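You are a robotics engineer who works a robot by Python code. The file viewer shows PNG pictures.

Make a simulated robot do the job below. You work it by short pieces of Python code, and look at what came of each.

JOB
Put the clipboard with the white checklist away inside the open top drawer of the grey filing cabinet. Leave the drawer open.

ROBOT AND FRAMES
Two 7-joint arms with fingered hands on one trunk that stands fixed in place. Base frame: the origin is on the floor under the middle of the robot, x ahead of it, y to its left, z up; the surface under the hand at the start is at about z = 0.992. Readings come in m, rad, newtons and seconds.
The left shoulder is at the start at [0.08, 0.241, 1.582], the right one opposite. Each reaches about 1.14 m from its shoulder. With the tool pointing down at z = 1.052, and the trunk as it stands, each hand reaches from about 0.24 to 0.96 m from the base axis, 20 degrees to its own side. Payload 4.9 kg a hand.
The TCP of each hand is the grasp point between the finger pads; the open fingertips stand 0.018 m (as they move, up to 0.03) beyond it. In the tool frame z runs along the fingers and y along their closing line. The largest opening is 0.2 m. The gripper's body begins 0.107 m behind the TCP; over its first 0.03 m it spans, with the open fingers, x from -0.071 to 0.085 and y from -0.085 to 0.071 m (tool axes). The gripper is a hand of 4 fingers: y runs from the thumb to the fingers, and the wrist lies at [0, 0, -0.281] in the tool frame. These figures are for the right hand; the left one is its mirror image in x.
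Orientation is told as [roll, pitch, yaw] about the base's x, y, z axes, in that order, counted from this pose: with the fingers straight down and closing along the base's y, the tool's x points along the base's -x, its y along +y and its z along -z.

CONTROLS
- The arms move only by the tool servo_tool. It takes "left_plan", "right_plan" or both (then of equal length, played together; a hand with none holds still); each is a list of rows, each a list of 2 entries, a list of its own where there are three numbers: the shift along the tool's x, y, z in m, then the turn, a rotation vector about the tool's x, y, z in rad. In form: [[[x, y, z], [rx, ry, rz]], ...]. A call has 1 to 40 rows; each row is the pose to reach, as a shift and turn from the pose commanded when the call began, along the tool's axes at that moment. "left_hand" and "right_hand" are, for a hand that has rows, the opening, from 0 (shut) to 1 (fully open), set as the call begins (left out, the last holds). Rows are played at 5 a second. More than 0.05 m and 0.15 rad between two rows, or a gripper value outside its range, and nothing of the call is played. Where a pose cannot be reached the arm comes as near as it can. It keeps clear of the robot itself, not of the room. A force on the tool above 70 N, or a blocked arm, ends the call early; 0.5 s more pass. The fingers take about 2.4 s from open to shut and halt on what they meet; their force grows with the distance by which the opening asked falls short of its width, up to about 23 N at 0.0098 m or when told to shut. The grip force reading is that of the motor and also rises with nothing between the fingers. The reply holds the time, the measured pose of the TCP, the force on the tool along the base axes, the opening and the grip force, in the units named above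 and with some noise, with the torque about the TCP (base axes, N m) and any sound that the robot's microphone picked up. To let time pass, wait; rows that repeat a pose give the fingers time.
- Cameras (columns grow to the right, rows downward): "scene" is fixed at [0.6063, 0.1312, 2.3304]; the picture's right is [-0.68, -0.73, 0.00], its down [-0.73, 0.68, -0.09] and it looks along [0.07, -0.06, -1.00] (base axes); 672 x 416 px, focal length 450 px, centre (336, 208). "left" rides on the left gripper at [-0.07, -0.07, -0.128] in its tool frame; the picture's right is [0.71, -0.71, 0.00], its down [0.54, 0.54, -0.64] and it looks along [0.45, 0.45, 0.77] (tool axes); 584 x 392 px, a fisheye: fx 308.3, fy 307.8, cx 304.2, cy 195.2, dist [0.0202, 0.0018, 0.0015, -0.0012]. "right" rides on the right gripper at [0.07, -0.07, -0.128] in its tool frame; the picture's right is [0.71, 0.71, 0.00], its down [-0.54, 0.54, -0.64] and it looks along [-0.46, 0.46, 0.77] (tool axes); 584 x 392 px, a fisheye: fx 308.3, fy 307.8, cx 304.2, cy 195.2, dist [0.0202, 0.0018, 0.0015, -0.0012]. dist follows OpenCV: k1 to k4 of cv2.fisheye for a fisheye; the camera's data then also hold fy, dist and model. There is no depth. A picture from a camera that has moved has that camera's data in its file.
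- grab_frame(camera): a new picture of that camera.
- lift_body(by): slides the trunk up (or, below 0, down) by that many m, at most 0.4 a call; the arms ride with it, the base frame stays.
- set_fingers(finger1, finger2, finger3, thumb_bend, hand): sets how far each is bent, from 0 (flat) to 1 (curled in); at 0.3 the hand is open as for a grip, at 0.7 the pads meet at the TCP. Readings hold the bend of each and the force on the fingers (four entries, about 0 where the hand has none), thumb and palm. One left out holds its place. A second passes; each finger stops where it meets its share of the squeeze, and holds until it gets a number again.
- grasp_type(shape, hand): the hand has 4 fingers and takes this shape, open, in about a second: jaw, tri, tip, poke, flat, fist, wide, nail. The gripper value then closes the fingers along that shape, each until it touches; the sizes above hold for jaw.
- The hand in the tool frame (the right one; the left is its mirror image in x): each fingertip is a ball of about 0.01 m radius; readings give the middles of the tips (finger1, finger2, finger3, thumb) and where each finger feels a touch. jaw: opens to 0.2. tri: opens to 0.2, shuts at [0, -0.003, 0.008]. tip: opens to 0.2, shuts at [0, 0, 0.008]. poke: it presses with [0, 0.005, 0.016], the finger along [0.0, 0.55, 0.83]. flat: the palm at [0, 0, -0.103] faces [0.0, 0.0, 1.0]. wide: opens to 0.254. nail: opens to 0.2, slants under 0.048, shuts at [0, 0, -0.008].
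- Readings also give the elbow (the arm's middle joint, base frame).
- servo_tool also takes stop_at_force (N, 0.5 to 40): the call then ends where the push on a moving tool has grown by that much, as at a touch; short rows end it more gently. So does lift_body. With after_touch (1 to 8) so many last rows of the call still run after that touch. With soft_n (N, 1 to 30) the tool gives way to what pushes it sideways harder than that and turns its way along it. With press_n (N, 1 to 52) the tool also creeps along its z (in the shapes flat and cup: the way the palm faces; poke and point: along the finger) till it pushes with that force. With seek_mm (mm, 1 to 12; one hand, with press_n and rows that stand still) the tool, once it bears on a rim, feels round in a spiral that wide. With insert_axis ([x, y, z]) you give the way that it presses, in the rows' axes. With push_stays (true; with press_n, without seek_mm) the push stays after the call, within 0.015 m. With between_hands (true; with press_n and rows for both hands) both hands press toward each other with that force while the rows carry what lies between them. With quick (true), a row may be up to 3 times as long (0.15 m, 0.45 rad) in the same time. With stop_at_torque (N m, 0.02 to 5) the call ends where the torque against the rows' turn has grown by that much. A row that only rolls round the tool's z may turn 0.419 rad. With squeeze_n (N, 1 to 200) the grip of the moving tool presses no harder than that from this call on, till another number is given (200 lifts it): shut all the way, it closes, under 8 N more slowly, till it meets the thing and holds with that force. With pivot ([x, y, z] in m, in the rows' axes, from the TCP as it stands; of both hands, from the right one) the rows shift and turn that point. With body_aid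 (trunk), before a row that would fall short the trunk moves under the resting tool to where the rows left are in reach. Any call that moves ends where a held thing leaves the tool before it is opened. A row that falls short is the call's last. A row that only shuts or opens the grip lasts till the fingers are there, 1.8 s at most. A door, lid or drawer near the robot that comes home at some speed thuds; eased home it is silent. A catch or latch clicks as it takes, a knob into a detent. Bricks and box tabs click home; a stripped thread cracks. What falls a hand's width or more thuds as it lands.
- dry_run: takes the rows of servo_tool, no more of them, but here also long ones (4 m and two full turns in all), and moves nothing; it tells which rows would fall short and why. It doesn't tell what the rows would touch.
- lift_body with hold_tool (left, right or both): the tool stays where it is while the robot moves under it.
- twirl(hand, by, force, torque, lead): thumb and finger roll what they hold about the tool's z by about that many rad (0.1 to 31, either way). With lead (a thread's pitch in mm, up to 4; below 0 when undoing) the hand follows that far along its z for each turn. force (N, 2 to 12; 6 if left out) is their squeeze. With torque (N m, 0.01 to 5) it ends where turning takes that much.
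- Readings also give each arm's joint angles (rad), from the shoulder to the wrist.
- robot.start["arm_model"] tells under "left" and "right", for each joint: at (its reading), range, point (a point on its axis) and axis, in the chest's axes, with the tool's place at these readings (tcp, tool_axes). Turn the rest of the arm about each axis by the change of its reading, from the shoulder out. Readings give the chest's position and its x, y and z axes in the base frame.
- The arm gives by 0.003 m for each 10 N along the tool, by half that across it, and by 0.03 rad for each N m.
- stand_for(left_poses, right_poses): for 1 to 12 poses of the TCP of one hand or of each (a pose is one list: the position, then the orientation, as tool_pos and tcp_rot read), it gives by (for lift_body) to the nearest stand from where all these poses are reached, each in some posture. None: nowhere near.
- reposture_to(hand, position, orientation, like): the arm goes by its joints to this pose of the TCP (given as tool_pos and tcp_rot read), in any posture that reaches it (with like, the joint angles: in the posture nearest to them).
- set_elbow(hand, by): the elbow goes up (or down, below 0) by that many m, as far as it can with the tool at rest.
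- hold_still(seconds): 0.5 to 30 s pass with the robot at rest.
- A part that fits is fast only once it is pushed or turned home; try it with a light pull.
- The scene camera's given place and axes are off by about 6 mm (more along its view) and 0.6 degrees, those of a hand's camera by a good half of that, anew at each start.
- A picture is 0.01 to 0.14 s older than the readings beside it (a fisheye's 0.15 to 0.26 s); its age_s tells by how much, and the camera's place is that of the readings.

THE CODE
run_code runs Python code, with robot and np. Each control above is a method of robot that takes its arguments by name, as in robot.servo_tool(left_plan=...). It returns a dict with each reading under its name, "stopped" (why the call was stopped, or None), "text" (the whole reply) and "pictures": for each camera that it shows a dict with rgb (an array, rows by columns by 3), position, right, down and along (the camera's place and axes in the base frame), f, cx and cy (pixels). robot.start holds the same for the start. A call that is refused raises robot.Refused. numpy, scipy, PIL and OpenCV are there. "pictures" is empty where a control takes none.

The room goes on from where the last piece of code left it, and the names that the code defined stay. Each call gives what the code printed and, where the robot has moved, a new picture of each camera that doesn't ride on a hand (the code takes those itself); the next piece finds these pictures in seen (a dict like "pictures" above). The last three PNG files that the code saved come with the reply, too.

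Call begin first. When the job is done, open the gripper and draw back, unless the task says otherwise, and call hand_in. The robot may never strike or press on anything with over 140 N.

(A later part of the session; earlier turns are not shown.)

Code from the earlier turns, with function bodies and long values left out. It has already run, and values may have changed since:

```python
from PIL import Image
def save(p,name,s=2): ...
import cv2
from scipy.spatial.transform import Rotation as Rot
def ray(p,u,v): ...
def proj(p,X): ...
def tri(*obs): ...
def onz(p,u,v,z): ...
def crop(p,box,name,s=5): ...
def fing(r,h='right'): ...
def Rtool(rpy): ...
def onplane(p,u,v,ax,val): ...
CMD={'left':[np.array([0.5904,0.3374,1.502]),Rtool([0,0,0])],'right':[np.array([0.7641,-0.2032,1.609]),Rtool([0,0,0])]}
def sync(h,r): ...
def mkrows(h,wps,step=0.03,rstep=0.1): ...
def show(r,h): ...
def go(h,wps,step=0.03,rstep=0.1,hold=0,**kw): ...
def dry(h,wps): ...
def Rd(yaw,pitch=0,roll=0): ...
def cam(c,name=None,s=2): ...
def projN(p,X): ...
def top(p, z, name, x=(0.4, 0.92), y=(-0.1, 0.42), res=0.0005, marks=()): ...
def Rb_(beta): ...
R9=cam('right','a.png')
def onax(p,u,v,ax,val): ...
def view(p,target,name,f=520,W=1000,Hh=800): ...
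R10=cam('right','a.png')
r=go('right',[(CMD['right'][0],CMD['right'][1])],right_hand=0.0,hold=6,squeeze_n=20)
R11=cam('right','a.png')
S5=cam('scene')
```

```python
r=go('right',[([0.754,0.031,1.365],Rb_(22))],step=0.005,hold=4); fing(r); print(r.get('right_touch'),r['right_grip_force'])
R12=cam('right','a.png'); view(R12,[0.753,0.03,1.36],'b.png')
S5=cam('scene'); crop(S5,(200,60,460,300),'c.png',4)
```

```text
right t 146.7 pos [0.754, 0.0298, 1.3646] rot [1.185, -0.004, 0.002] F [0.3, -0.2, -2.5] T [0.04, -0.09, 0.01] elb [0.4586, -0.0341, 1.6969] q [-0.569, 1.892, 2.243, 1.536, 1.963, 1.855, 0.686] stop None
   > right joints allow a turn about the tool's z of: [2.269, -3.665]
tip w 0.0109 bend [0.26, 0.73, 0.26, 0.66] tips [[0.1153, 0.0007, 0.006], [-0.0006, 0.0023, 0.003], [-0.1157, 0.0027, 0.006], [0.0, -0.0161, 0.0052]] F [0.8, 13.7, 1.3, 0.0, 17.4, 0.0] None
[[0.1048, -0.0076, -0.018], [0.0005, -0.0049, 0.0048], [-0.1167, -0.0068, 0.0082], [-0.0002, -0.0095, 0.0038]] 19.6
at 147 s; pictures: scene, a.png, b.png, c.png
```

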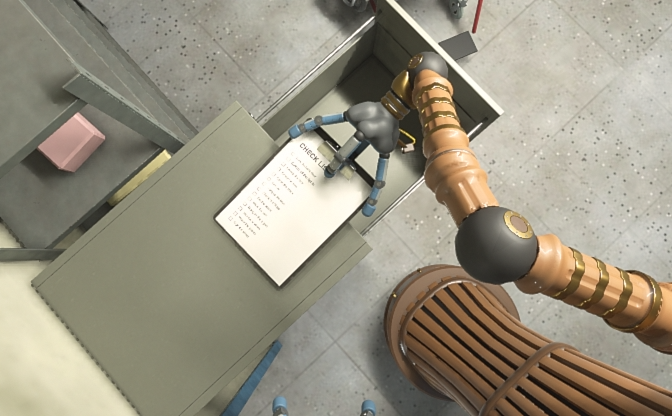

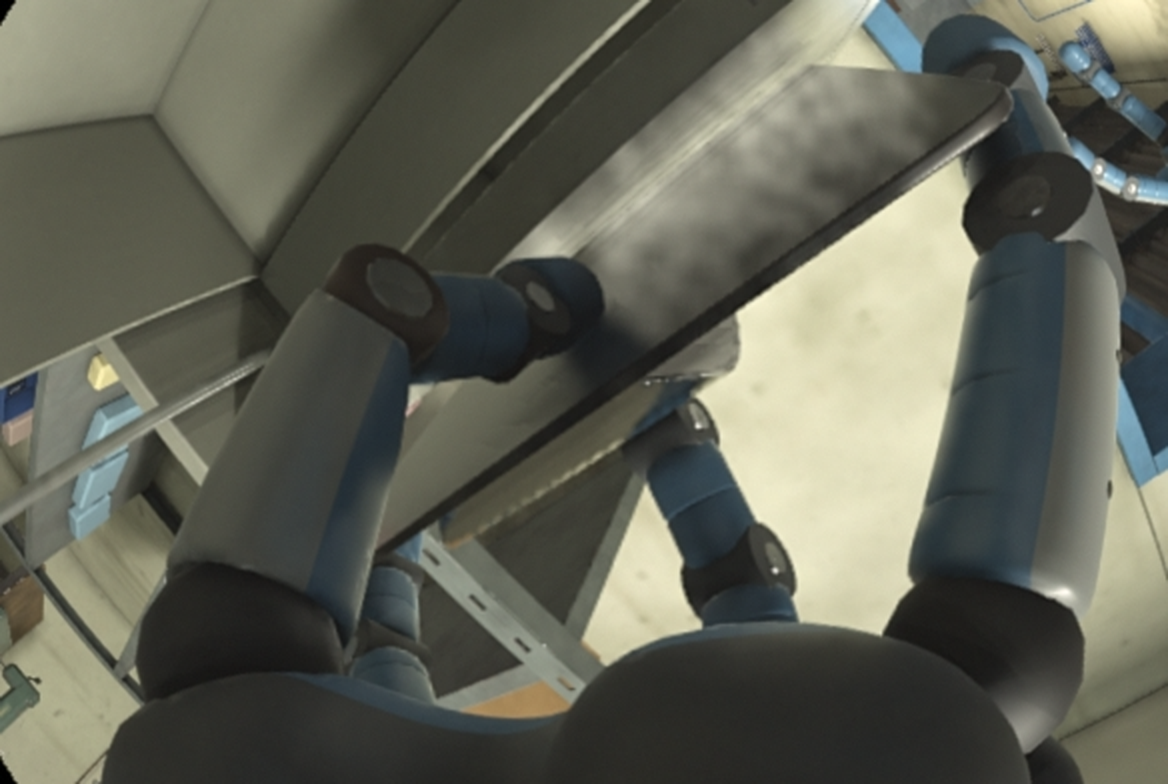

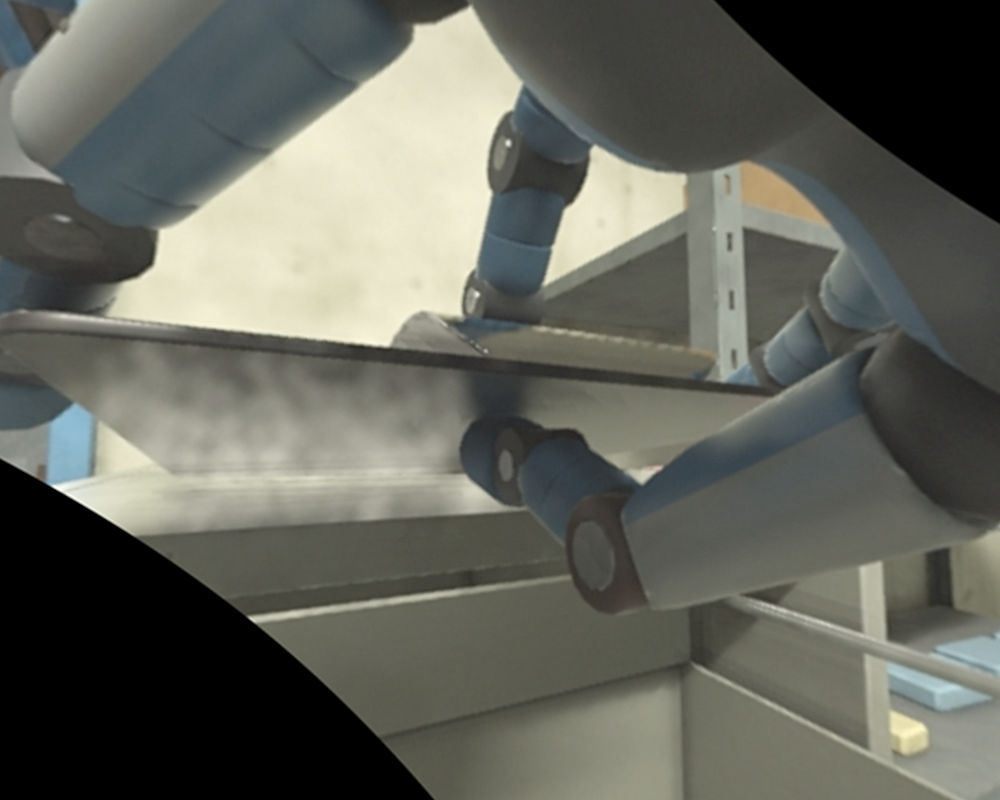

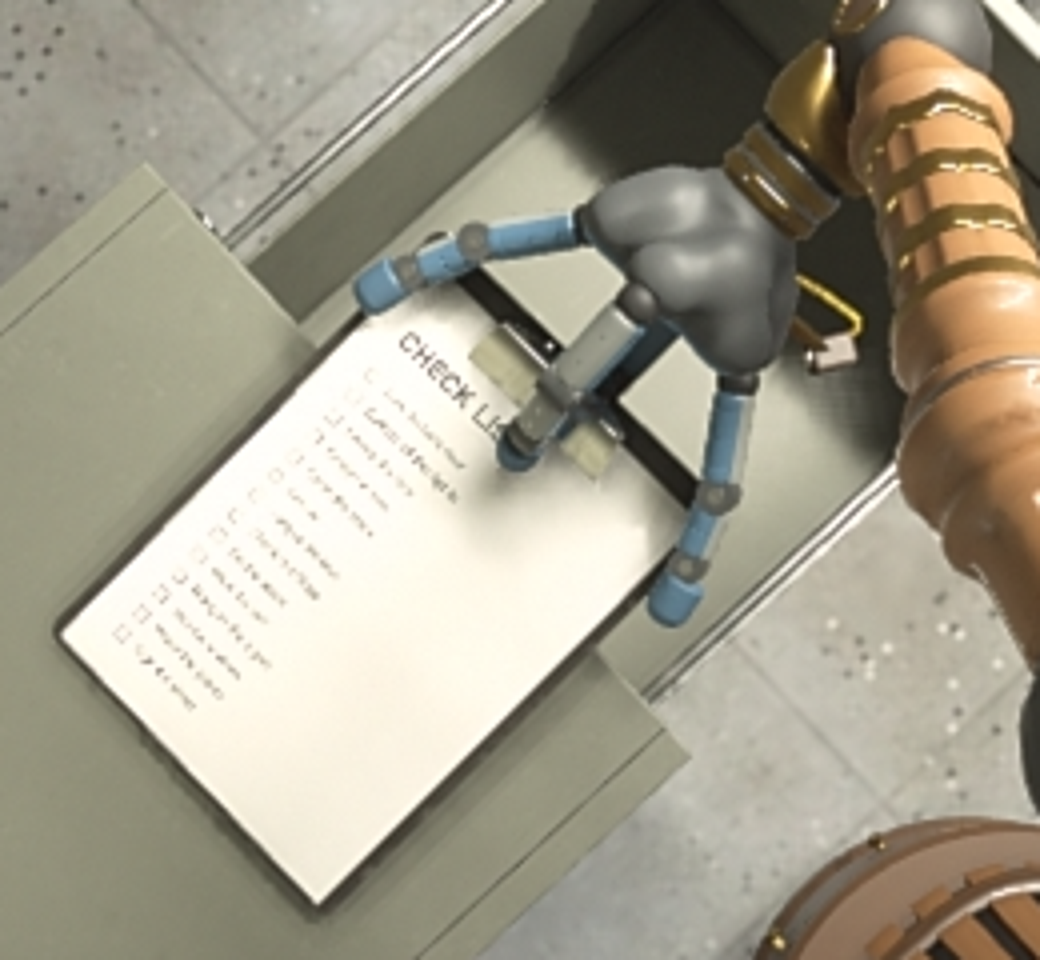

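```python
def paper_corners(S_,seed):
    g=S_['rgb'].astype(int); m=((g.min(2)>205)).astype('u1')
    m=cv2.morphologyEx(m,cv2.MORPH_CLOSE,np.ones((3,3)))
    n,lab,st,ce=cv2.connectedComponentsWithStats(m); k=1+np.argmax(st[1:,4])
    ys,xs=np.nonzero(lab==k); return xs,ys
def far_edge(S_,uvs,pin,Lp=0.262):
    out=[]
    for u,v in uvs:
        o,d=ray(S_,u,v); o=o+np.array([0.0115,0.004,0])
        ts=np.linspace(0.7,1.5,1600); X=o+ts[:,None]*d; dist=np.hypot(X[:,1]-pin[1],X[:,2]-pin[2])
        i=np.argmin(np.abs(dist-Lp)+(X[:,2]>pin[2]+0.02)*9); out.append(X[i])
    return out
r=go('right',[([0.754,0.035,1.47],Rb_(24))],step=0.007,hold=5); fing(r); print(r.get('right_touch'),r['right_grip_force'])
r=robot.hold_still(seconds=1.5); show(r,'right')
R12=cam('right','a.png'); view(R12,[0.753,0.06,1.42],'b.png')
S5=cam('scene'); crop(S5,(200,60,460,300),'c.png',4)
```

```text
right t 151.0 pos [0.7533, 0.0338, 1.4687] rot [1.154, -0.003, 0.001] F [-0.6, -0.1, -2.5] T [-0.18, -0.03, 0.0] elb [0.4289, -0.0285, 1.7657] q [-0.634, 2.044, 2.142, 1.573, 1.888, 1.868, 0.81] stop None
   > right joints allow a turn about the tool's z of: [2.094, -3.84]
tip w 0.0101 bend [0.26, 0.73, 0.26, 0.66] tips [[0.1155, 0.0027, 0.0061], [-0.0004, 0.0028, 0.0044], [-0.1163, 0.0039, 0.0059], [0.0005, -0.0152, 0.0052]] F [4.3, 9.0, 3.7, 0.0, 18.8, 0.1] None
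[[0.1056, -0.0076, -0.0268], [-0.0004, -0.0026, 0.0034], [-0.116, -0.0056, 0.0062], [-0.0002, -0.0082, 0.0049]] 19.9
right t 152.5 pos [0.7534, 0.0338, 1.4686] rot [1.154, -0.003, 0.001] F [-0.1, -0.3, -1.8] T [-0.2, 0.0, -0.02] elb [0.4326, -0.0298, 1.7652] q [-0.634, 2.044, 2.142, 1.573, 1.888, 1.868, 0.81] stop None
at 153 s; pictures: scene, a.png, b.png, c.png
```

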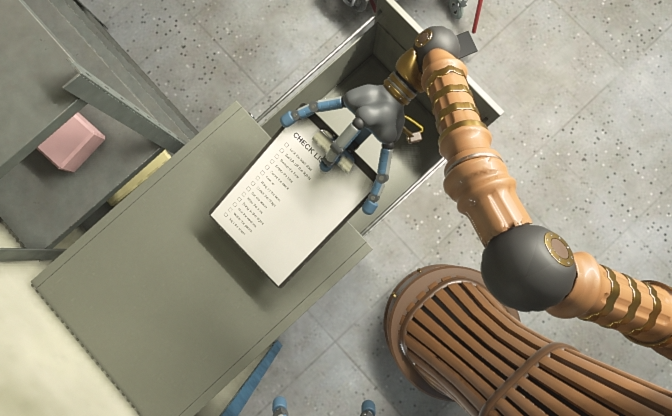

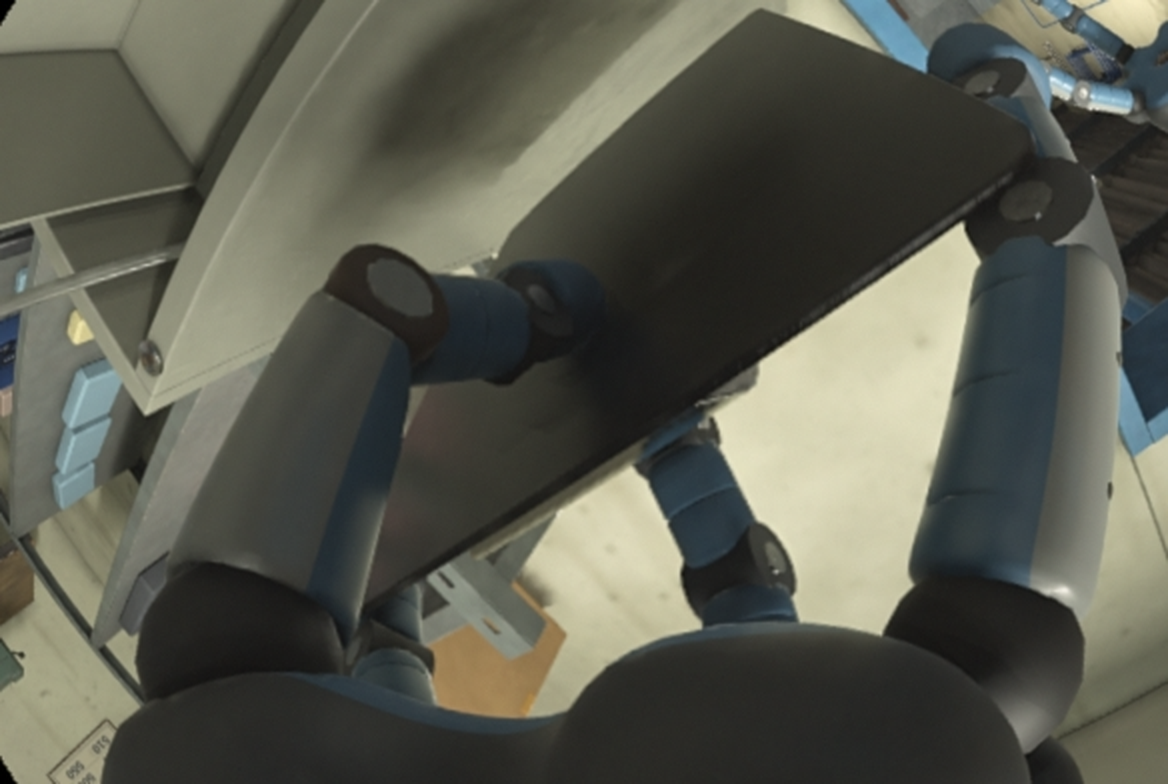

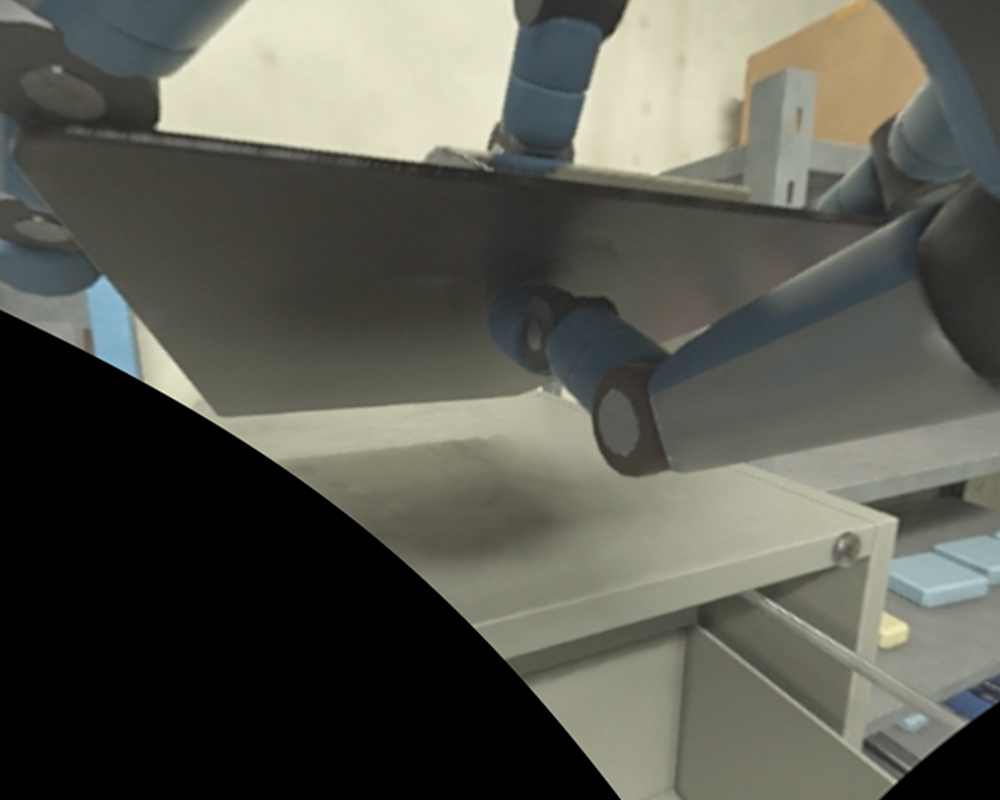

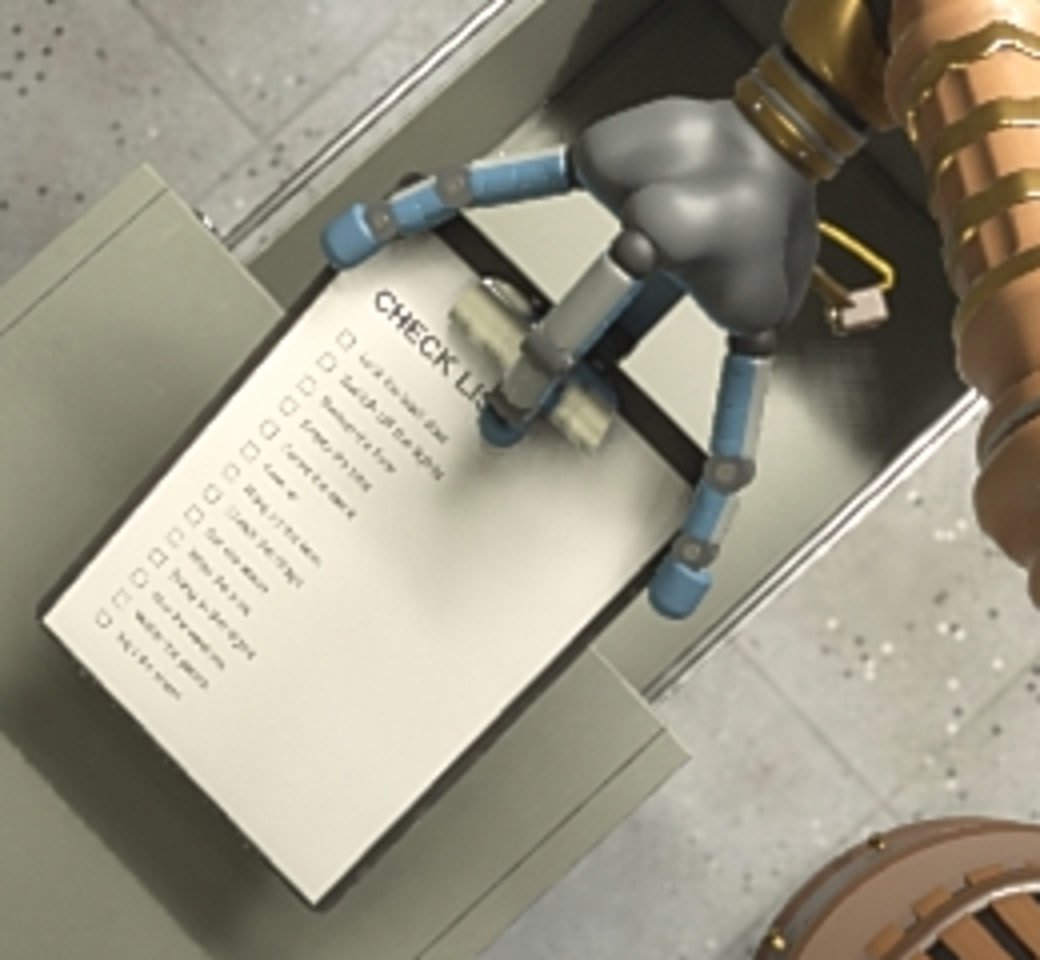

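```python
from scipy.optimize import least_squares
BW,BL=0.224,0.316
def fitboard(pc,S_,hobs,sobs,x0):
    # board frame: origin middle of clip end, +Y to plain end, +X to base +x
    def pts(x,c): return x[:3]+Rot.from_rotvec(x[3:6]).apply(c)
    def res(x):
        o=[]
        for c,uv in hobs: o+=list(proj(pc,pts(x,c))-np.array(uv)/2)
        for c,uv in sobs: o+=list(proj(S_,pts(x,c)-np.array([0.0115,0.004,0]))-np.array(uv))
        return o
    s=least_squares(res,x0); x=s.x
    print('res',np.round(s.fun,1)); print('origin',x[:3],'euler',Rot.from_rotvec(x[3:]).as_euler('xyz',degrees=True))
    cs=[pts(x,c) for c in ([-BW/2,0,0],[BW/2,0,0],[-BW/2,BL,0],[BW/2,BL,0])]; print('corners',cs); return x,np.array(cs)
xb,cs=fitboard(R12,S5,[([-BW/2,BL,0],(762,5)),([-BW/2,0,0],(1045,152))],[([-BW/2,BL,0],(200+314/4,60+914/4)),([BW/2,BL,0],(200+34/4,60+618/4)),([BW/2,0,0],(200+410/4,60+168/4))],[0.753,-0.01,1.48,-0.3,0,0])
tp=np.array(r['right_tool_pos']); Rt=Rtool(r['right_tcp_rot'])
CT=(cs-tp)@Rt; print('in tool',CT)
```

```text
res [-0.9  0.9 -0.   0.   1.7  1.4 -0.2  0.1  0.3  0. ]
origin [ 0.764  -0.0189  1.4742] euler [-18.8703   2.5869   1.9295]
corners [array([ 0.6521, -0.0227,  1.4792]), array([ 0.8758, -0.0151,  1.4691]), array([0.6375, 0.276 , 1.3771]), array([0.8611, 0.2836, 1.367 ])]
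in tool [[ 0.1013 -0.0128 -0.056 ]
 [-0.1223 -0.0197 -0.0449]
 [ 0.116   0.0148  0.2585]
 [-0.1076  0.0079  0.2695]]
at 153 s; pictures: none, as the robot has not moved
```

```python
def corners_at(pos,Rm): return np.array(pos)+CT@Rm.T
path=[([0.795,-0.17,1.47],Rb_(28)),([0.795,-0.19,1.45],Rb_(50)),([0.795,-0.14,1.35],Rb_(50)),([0.795,-0.05,1.225],Rb_(50)),([0.795,-0.11,1.10],Rb_(50)),([0.795,-0.13,1.02],Rb_(60)),([0.795,-0.19,1.02],Rb_(70))]
dry('right',path)
for p_,R_ in path[:4]: print(corners_at(p_,R_)[2:].ravel())
r=go('right',path[:1],step=0.012,rstep=0.04,hold=1); fing(r)
S5=cam('scene'); crop(S5,(240,0,520,260),'c.png',4)
```

```text
every row is in reach
right fingertips at the last pose, as now bent (base frame): [[0.678, -0.185, 1.016], [0.794, -0.185, 1.017], [0.91, -0.184, 1.016], [0.794, -0.202, 1.011]]
[0.679  0.0652 1.3617 0.9026 0.0717 1.3504]
[ 0.679  -0.0125  1.2615  0.9026 -0.0107  1.2486]
[0.679  0.0375 1.1615 0.9026 0.0393 1.1486]
[0.679  0.1275 1.0365 0.9026 0.1293 1.0236]
right t 156.8 pos [0.7948, -0.17, 1.4692] rot [1.085, -0.002, 0.001] F [0.3, 0.1, -2.3] T [-0.24, -0.01, -0.01] elb [0.4948, -0.1577, 1.7333] q [-0.281, 1.963, 2.11, 1.318, 1.754, 2.018, 0.777] stop None
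   > right joints allow a turn about the tool's z of: [2.094, -3.665]
tip w 0.0103 bend [0.26, 0.73, 0.26, 0.66] tips [[0.1155, 0.0027, 0.0061], [-0.0004, 0.0028, 0.0044], [-0.1163, 0.0039, 0.0059], [0.0005, -0.0152, 0.0052]] F [4.4, 8.9, 3.9, 0.0, 19.0, 0.1] None
at 157 s; pictures: scene, c.png
```

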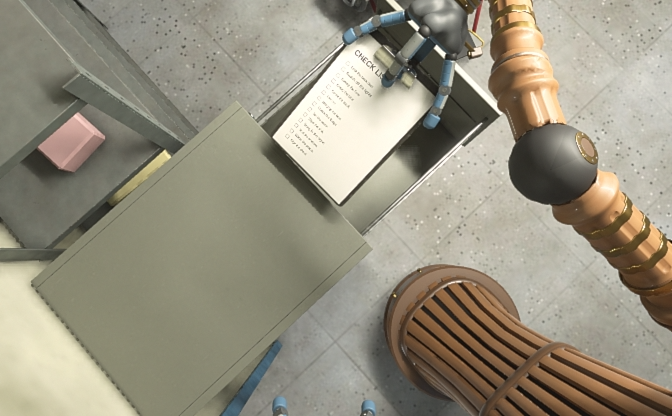

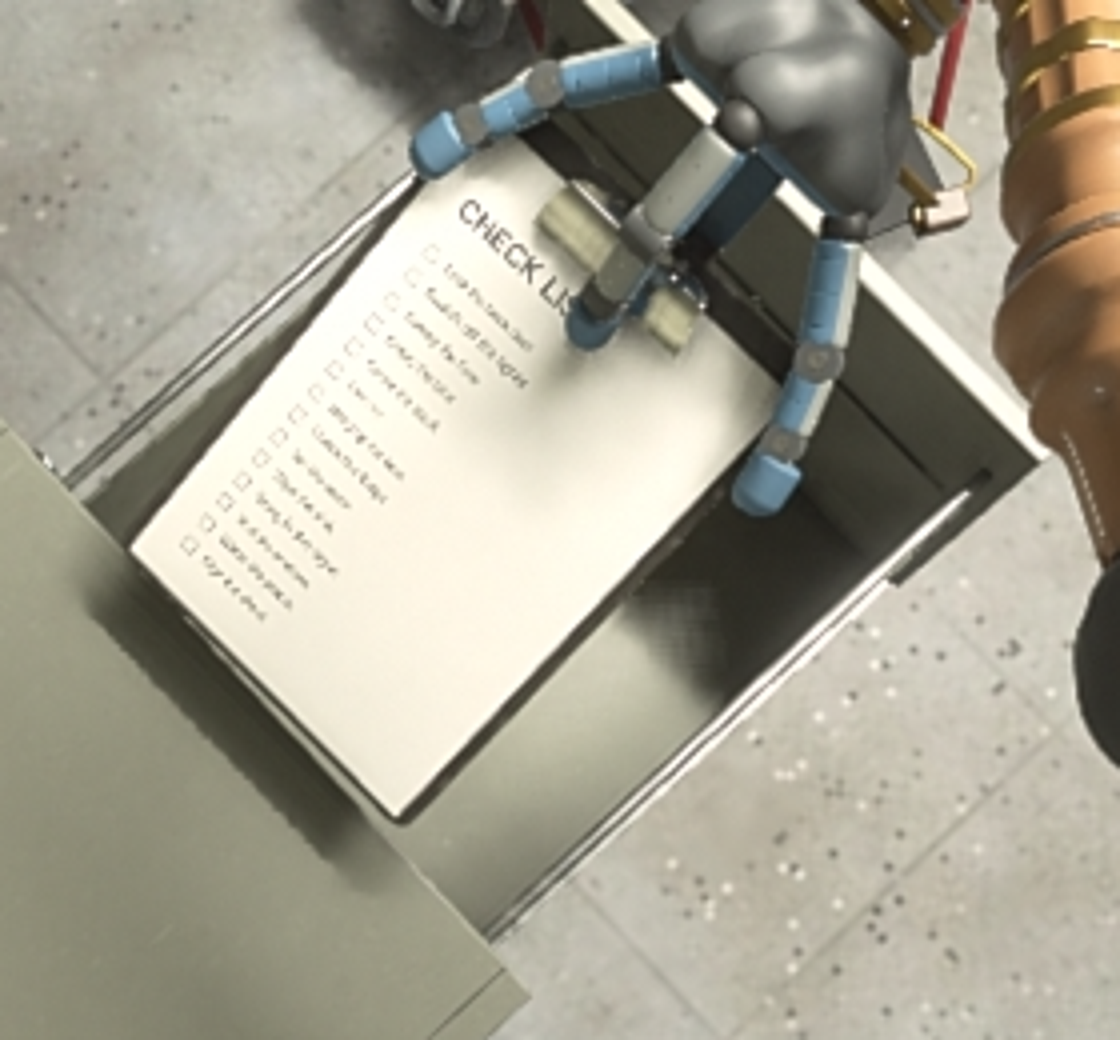

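```python
r=go('right',[([0.795,-0.195,1.465],Rb_(34)),([0.795,-0.19,1.44],Rb_(50)),([0.795,-0.14,1.35],Rb_(50))],step=0.01,rstep=0.035,hold=1); fing(r)
R13=cam('right','a.png'); view(R13,corners_at(*CMD['right'])[2:].mean(0),'b.png',f=400)
S5=cam('scene'); crop(S5,(240,0,520,260),'c.png',4)
```

```text
right t 161.5 pos [0.7927, -0.1424, 1.3507] rot [0.702, -0.001, -0.002] F [0.7, 0.6, -2.3] T [-0.17, 0.0, -0.01] elb [0.4798, -0.0731, 1.6903] q [-0.483, 1.857, 1.988, 1.4, 1.679, 1.747, 0.738] stop None
   > right joints allow a turn about the tool's z of: [2.269, -3.84]
tip w 0.0103 bend [0.26, 0.72, 0.26, 0.66] tips [[0.1155, 0.0027, 0.0061], [-0.0004, 0.0028, 0.0044], [-0.1163, 0.0039, 0.0059], [-0.0001, -0.0144, 0.0051]] F [4.4, 8.8, 3.9, 0.0, 18.3, 0.0] None
at 162 s; pictures: scene, a.png, b.png, c.png
```

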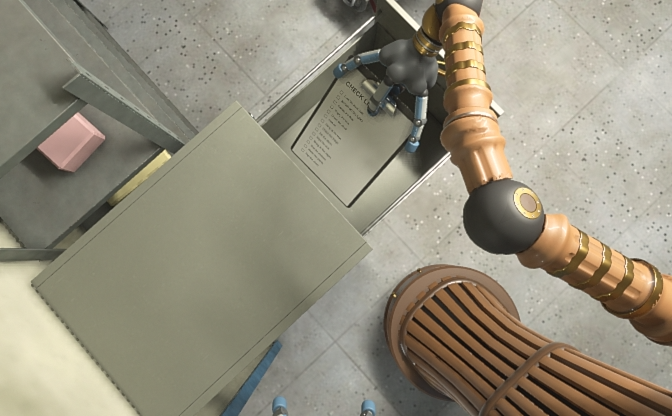

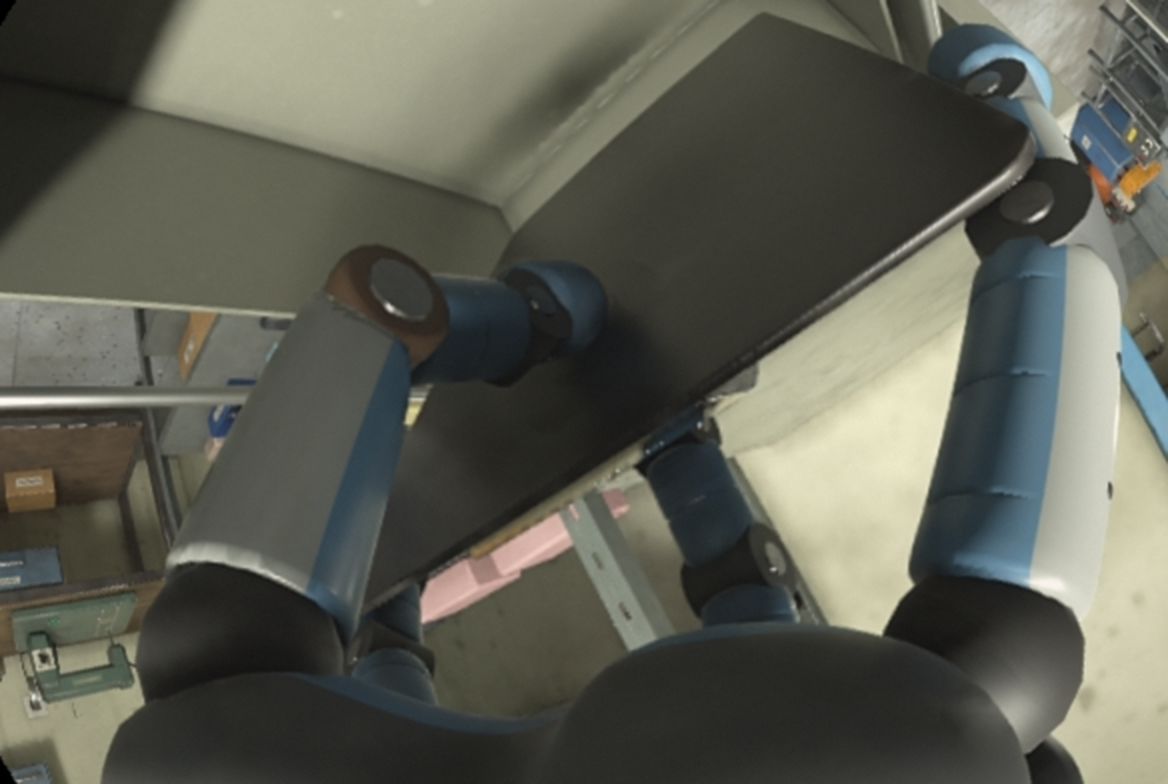

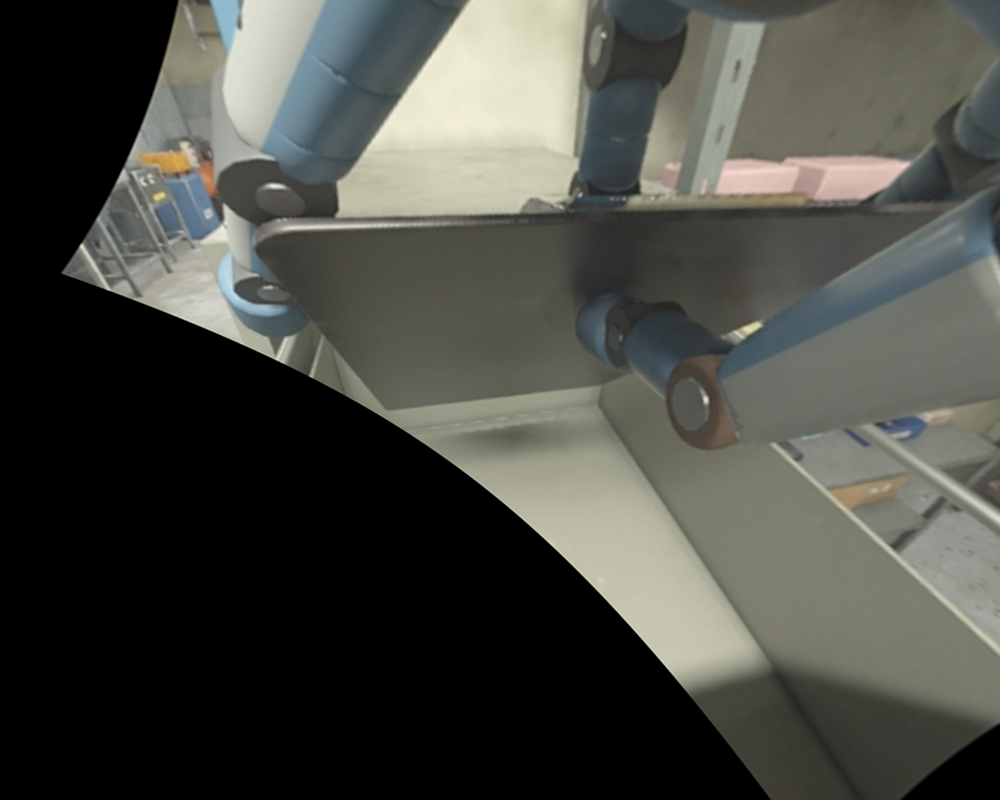

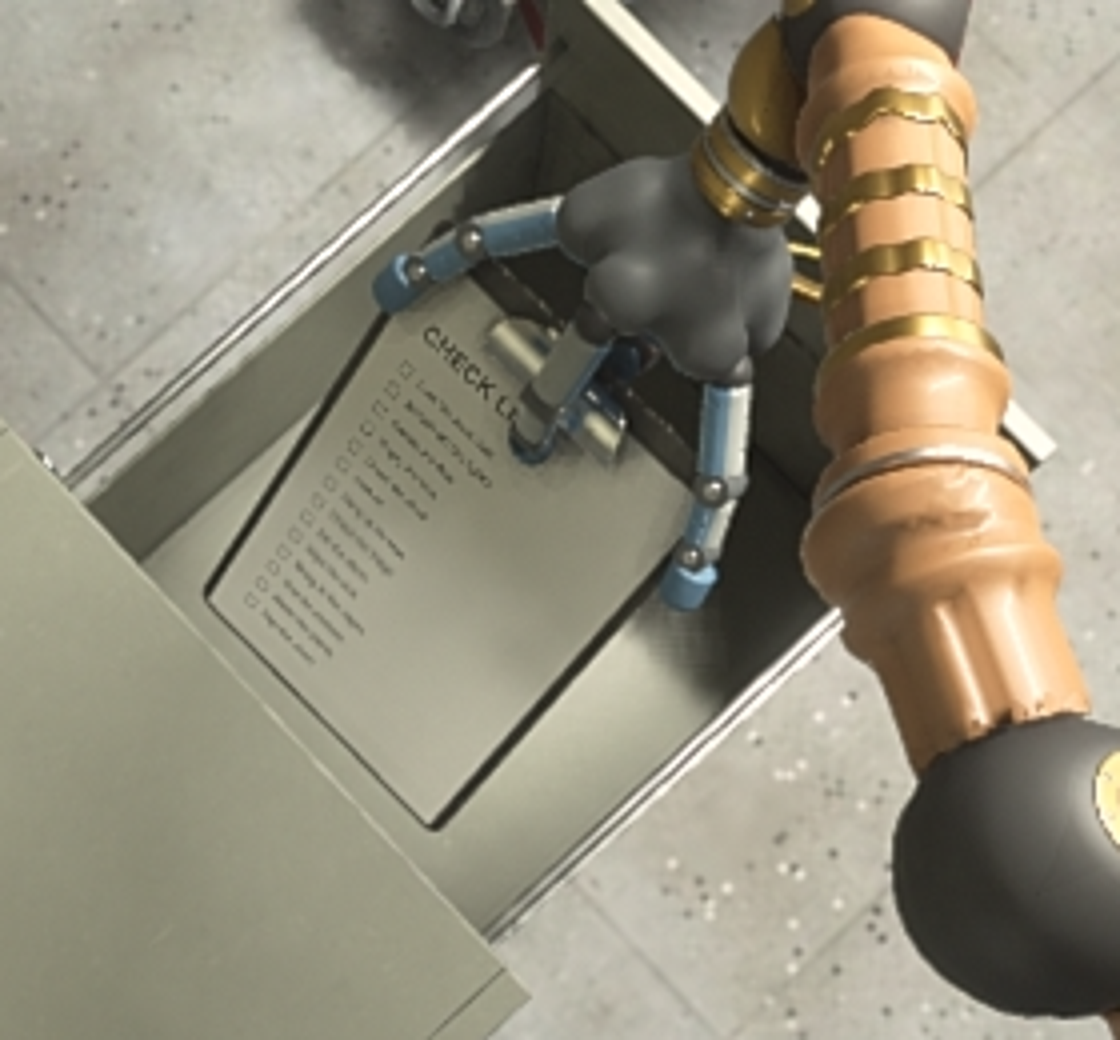

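```python
r=go('right',[([0.797,-0.035,1.205],Rb_(47))],step=0.01,rstep=0.035,hold=2); fing(r)
print(corners_at(*CMD['right']))
r=go('right',[([0.797,-0.04,1.168],Rb_(47))],step=0.003,stop_at_force=5,hold=3); fing(r); print(r.get('right_touch'))
R14=cam('right','a.png'); view(R14,[0.79,0.1,1.03],'b.png',f=400)
S5=cam('scene'); crop(S5,(240,0,520,260),'c.png',4)
```

```text
right t 165.9 pos [0.7953, -0.0363, 1.2068] rot [0.749, 0.0, 0.0] F [0.4, -1.0, -2.4] T [-0.09, 0.01, -0.04] elb [0.4786, -0.0333, 1.6115] q [-0.546, 1.689, 2.154, 1.325, 1.85, 1.567, 0.749] stop None
   > right joints allow a turn about the tool's z of: [2.269, -4.014]
tip w 0.0103 bend [0.26, 0.72, 0.26, 0.66] tips [[0.1155, 0.0027, 0.0061], [-0.0001, 0.0041, 0.0052], [-0.1163, 0.0039, 0.0059], [-0.0001, -0.0144, 0.0051]] F [4.3, 8.6, 3.9, 0.0, 18.3, 0.0] None
[[ 0.6957 -0.0825  1.2372]
 [ 0.9193 -0.08    1.2244]
 [ 0.681   0.1521  1.0261]
 [ 0.9046  0.1546  1.0133]]
right t 169.2 pos [0.7958, -0.0413, 1.1685] rot [0.756, -0.001, -0.001] F [-0.6, 0.5, -1.6] T [0.01, -0.08, 0.01] elb [0.4868, -0.0492, 1.5834] q [-0.515, 1.632, 2.183, 1.274, 1.878, 1.541, 0.728] stop None
   > right joints allow a turn about the tool's z of: [2.269, -4.189]
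tip w 0.0103 bend [0.26, 0.72, 0.26, 0.66] tips [[0.1155, 0.0027, 0.0061], [-0.0001, 0.0041, 0.0052], [-0.1163, 0.0039, 0.0059], [-0.0001, -0.0144, 0.0051]] F [2.7, 10.8, 2.9, 0.0, 17.4, 0.1] None
[[0.1051, -0.0066, -0.0234], [0.0001, -0.0025, 0.0059], [-0.1154, -0.0046, 0.0077], [-0.0004, -0.0079, 0.0041]]
at 169 s; pictures: scene, a.png, b.png, c.png
```

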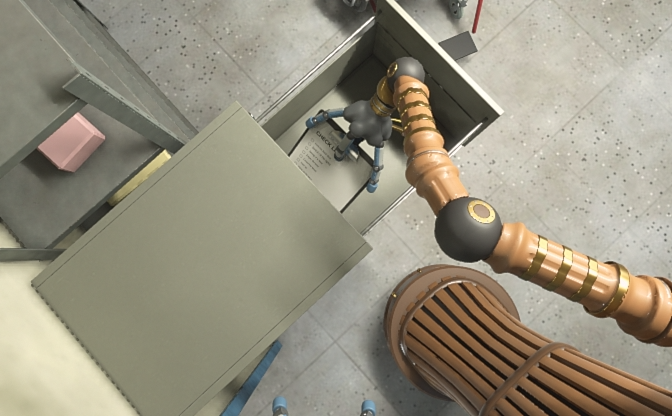

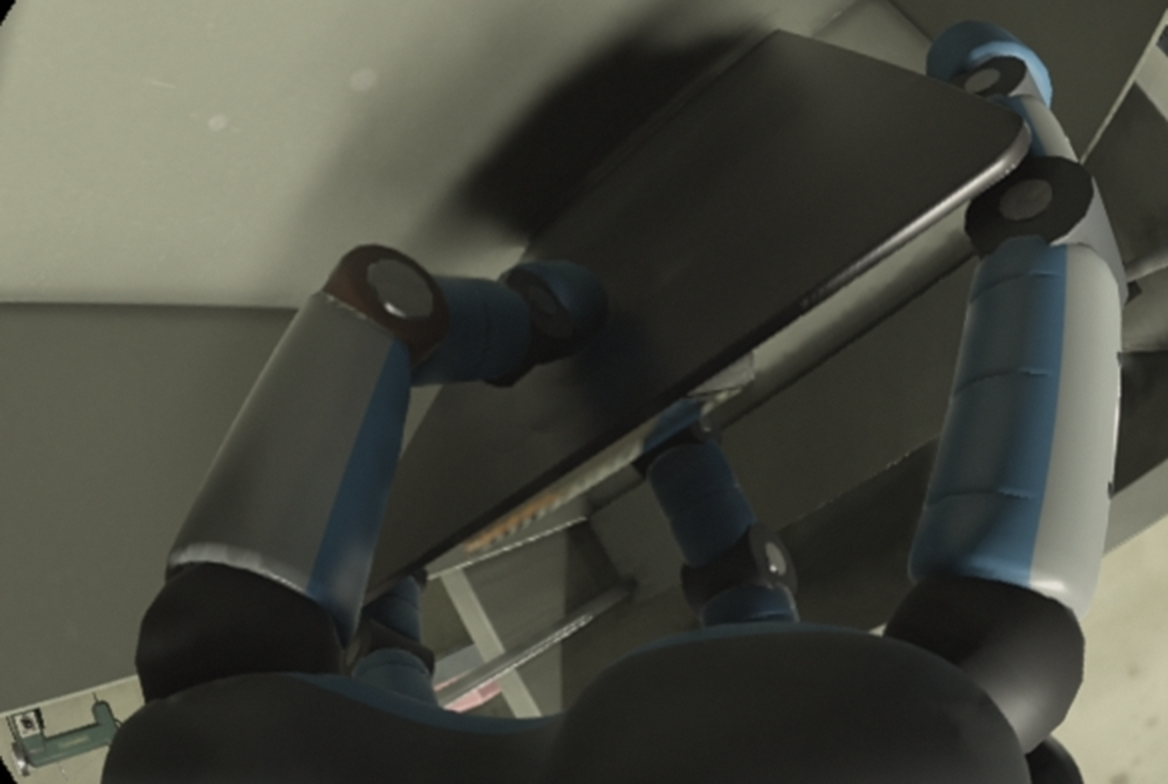

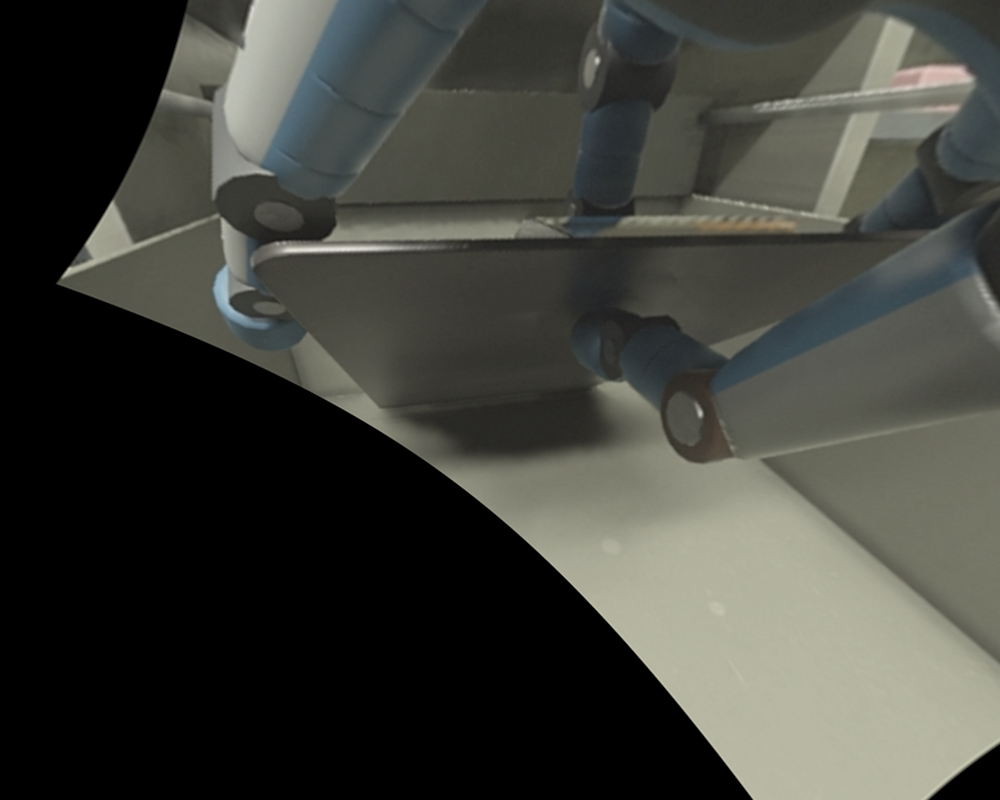

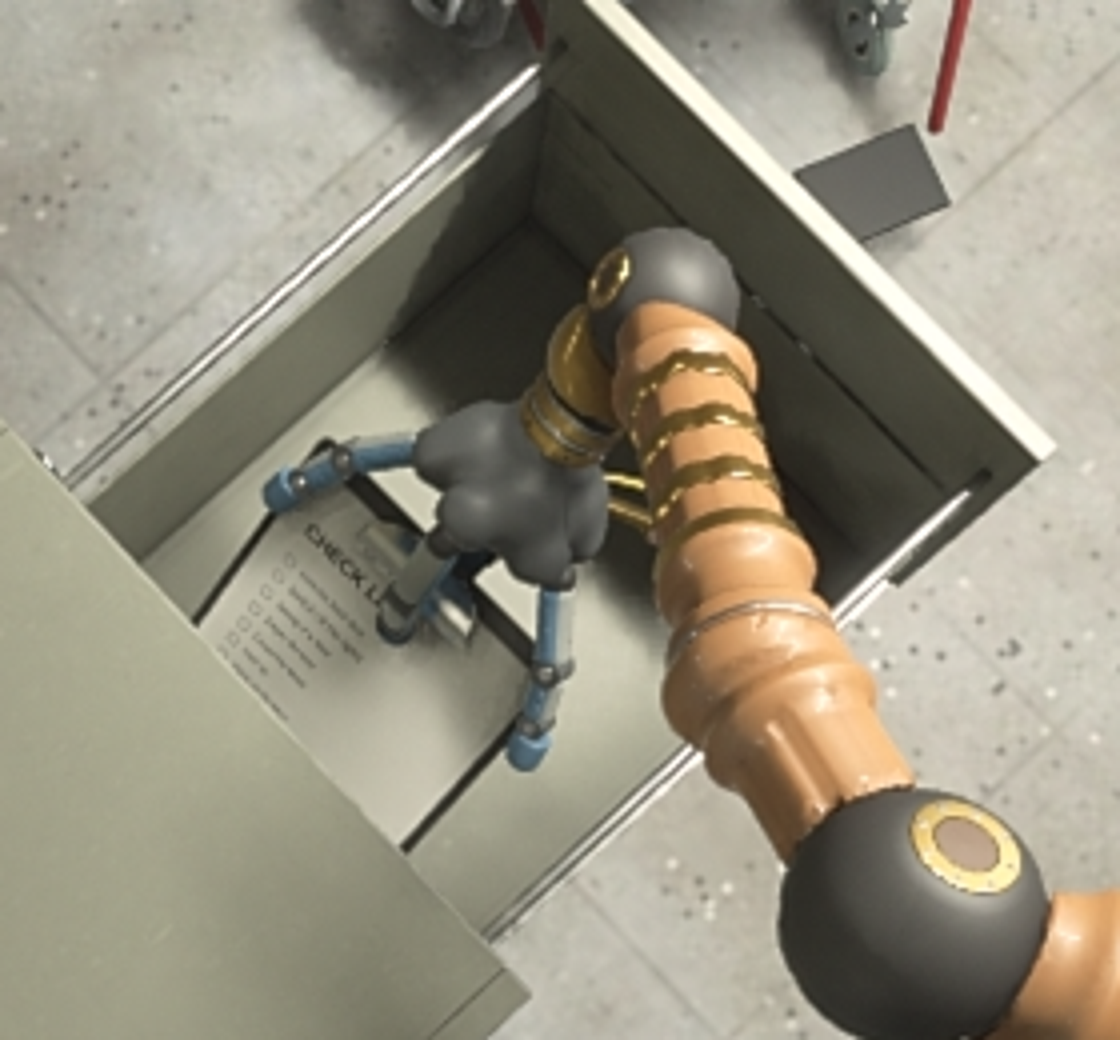

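```python
r=robot.set_fingers(finger1=0.12,finger3=0.12,hand='right'); fing(r); show(r,'right')
r=go('right',[([0.797,-0.066,1.135],Rb_(47)),([0.797,-0.088,1.098],Rb_(48))],step=0.004,stop_at_force=6,hold=2); fing(r); print(r.get('right_touch'))
R14=cam('right','a.png'); view(R14,[0.79,0.0,1.03],'b.png',f=400)
S5=cam('scene'); crop(S5,(240,0,520,260),'c.png',4)
```

```text
fingers w 0.1203 bend [0.14, 0.72, 0.15, 0.66] tips [[0.1341, 0.0024, -0.0044], [0.0002, 0.0052, 0.006], [-0.1319, 0.0022, -0.0047], [0.0, -0.0126, 0.0043]] F [0.0, 13.8, 0.9, 0.0, 15.6, 0.1] None
right t 170.1 pos [0.7958, -0.0413, 1.1686] rot [0.756, 0.001, 0.002] F [0.6, -0.4, -1.2] T [0.06, -0.09, 0.08] elb [0.4851, -0.0503, 1.5866] q [-0.513, 1.63, 2.183, 1.272, 1.876, 1.543, 0.728] stop None
right t 175.3 pos [0.7974, -0.0884, 1.0998] rot [0.739, 0.002, 0.002] F [0.4, -0.4, 0.8] T [0.26, -0.03, 0.02] elb [0.503, -0.0904, 1.5335] q [-0.419, 1.518, 2.203, 1.162, 1.89, 1.511, 0.689] stop None
   > right joints allow a turn about the tool's z of: [2.269, -4.014]
fingers w 0.1221 bend [0.13, 0.72, 0.13, 0.66] tips [[0.1355, 0.0021, -0.0066], [-0.0002, 0.0033, 0.0056], [-0.1349, 0.0034, -0.0052], [-0.0002, -0.0149, 0.0048]] F [0.0, 20.7, 0.0, 0.0, 21.1, 0.1] None
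[None, [-0.0015, -0.0013, 0.0099], None, [0.0004, -0.0093, 0.0021]]
at 175 s; pictures: scene, a.png, b.png, c.png
```

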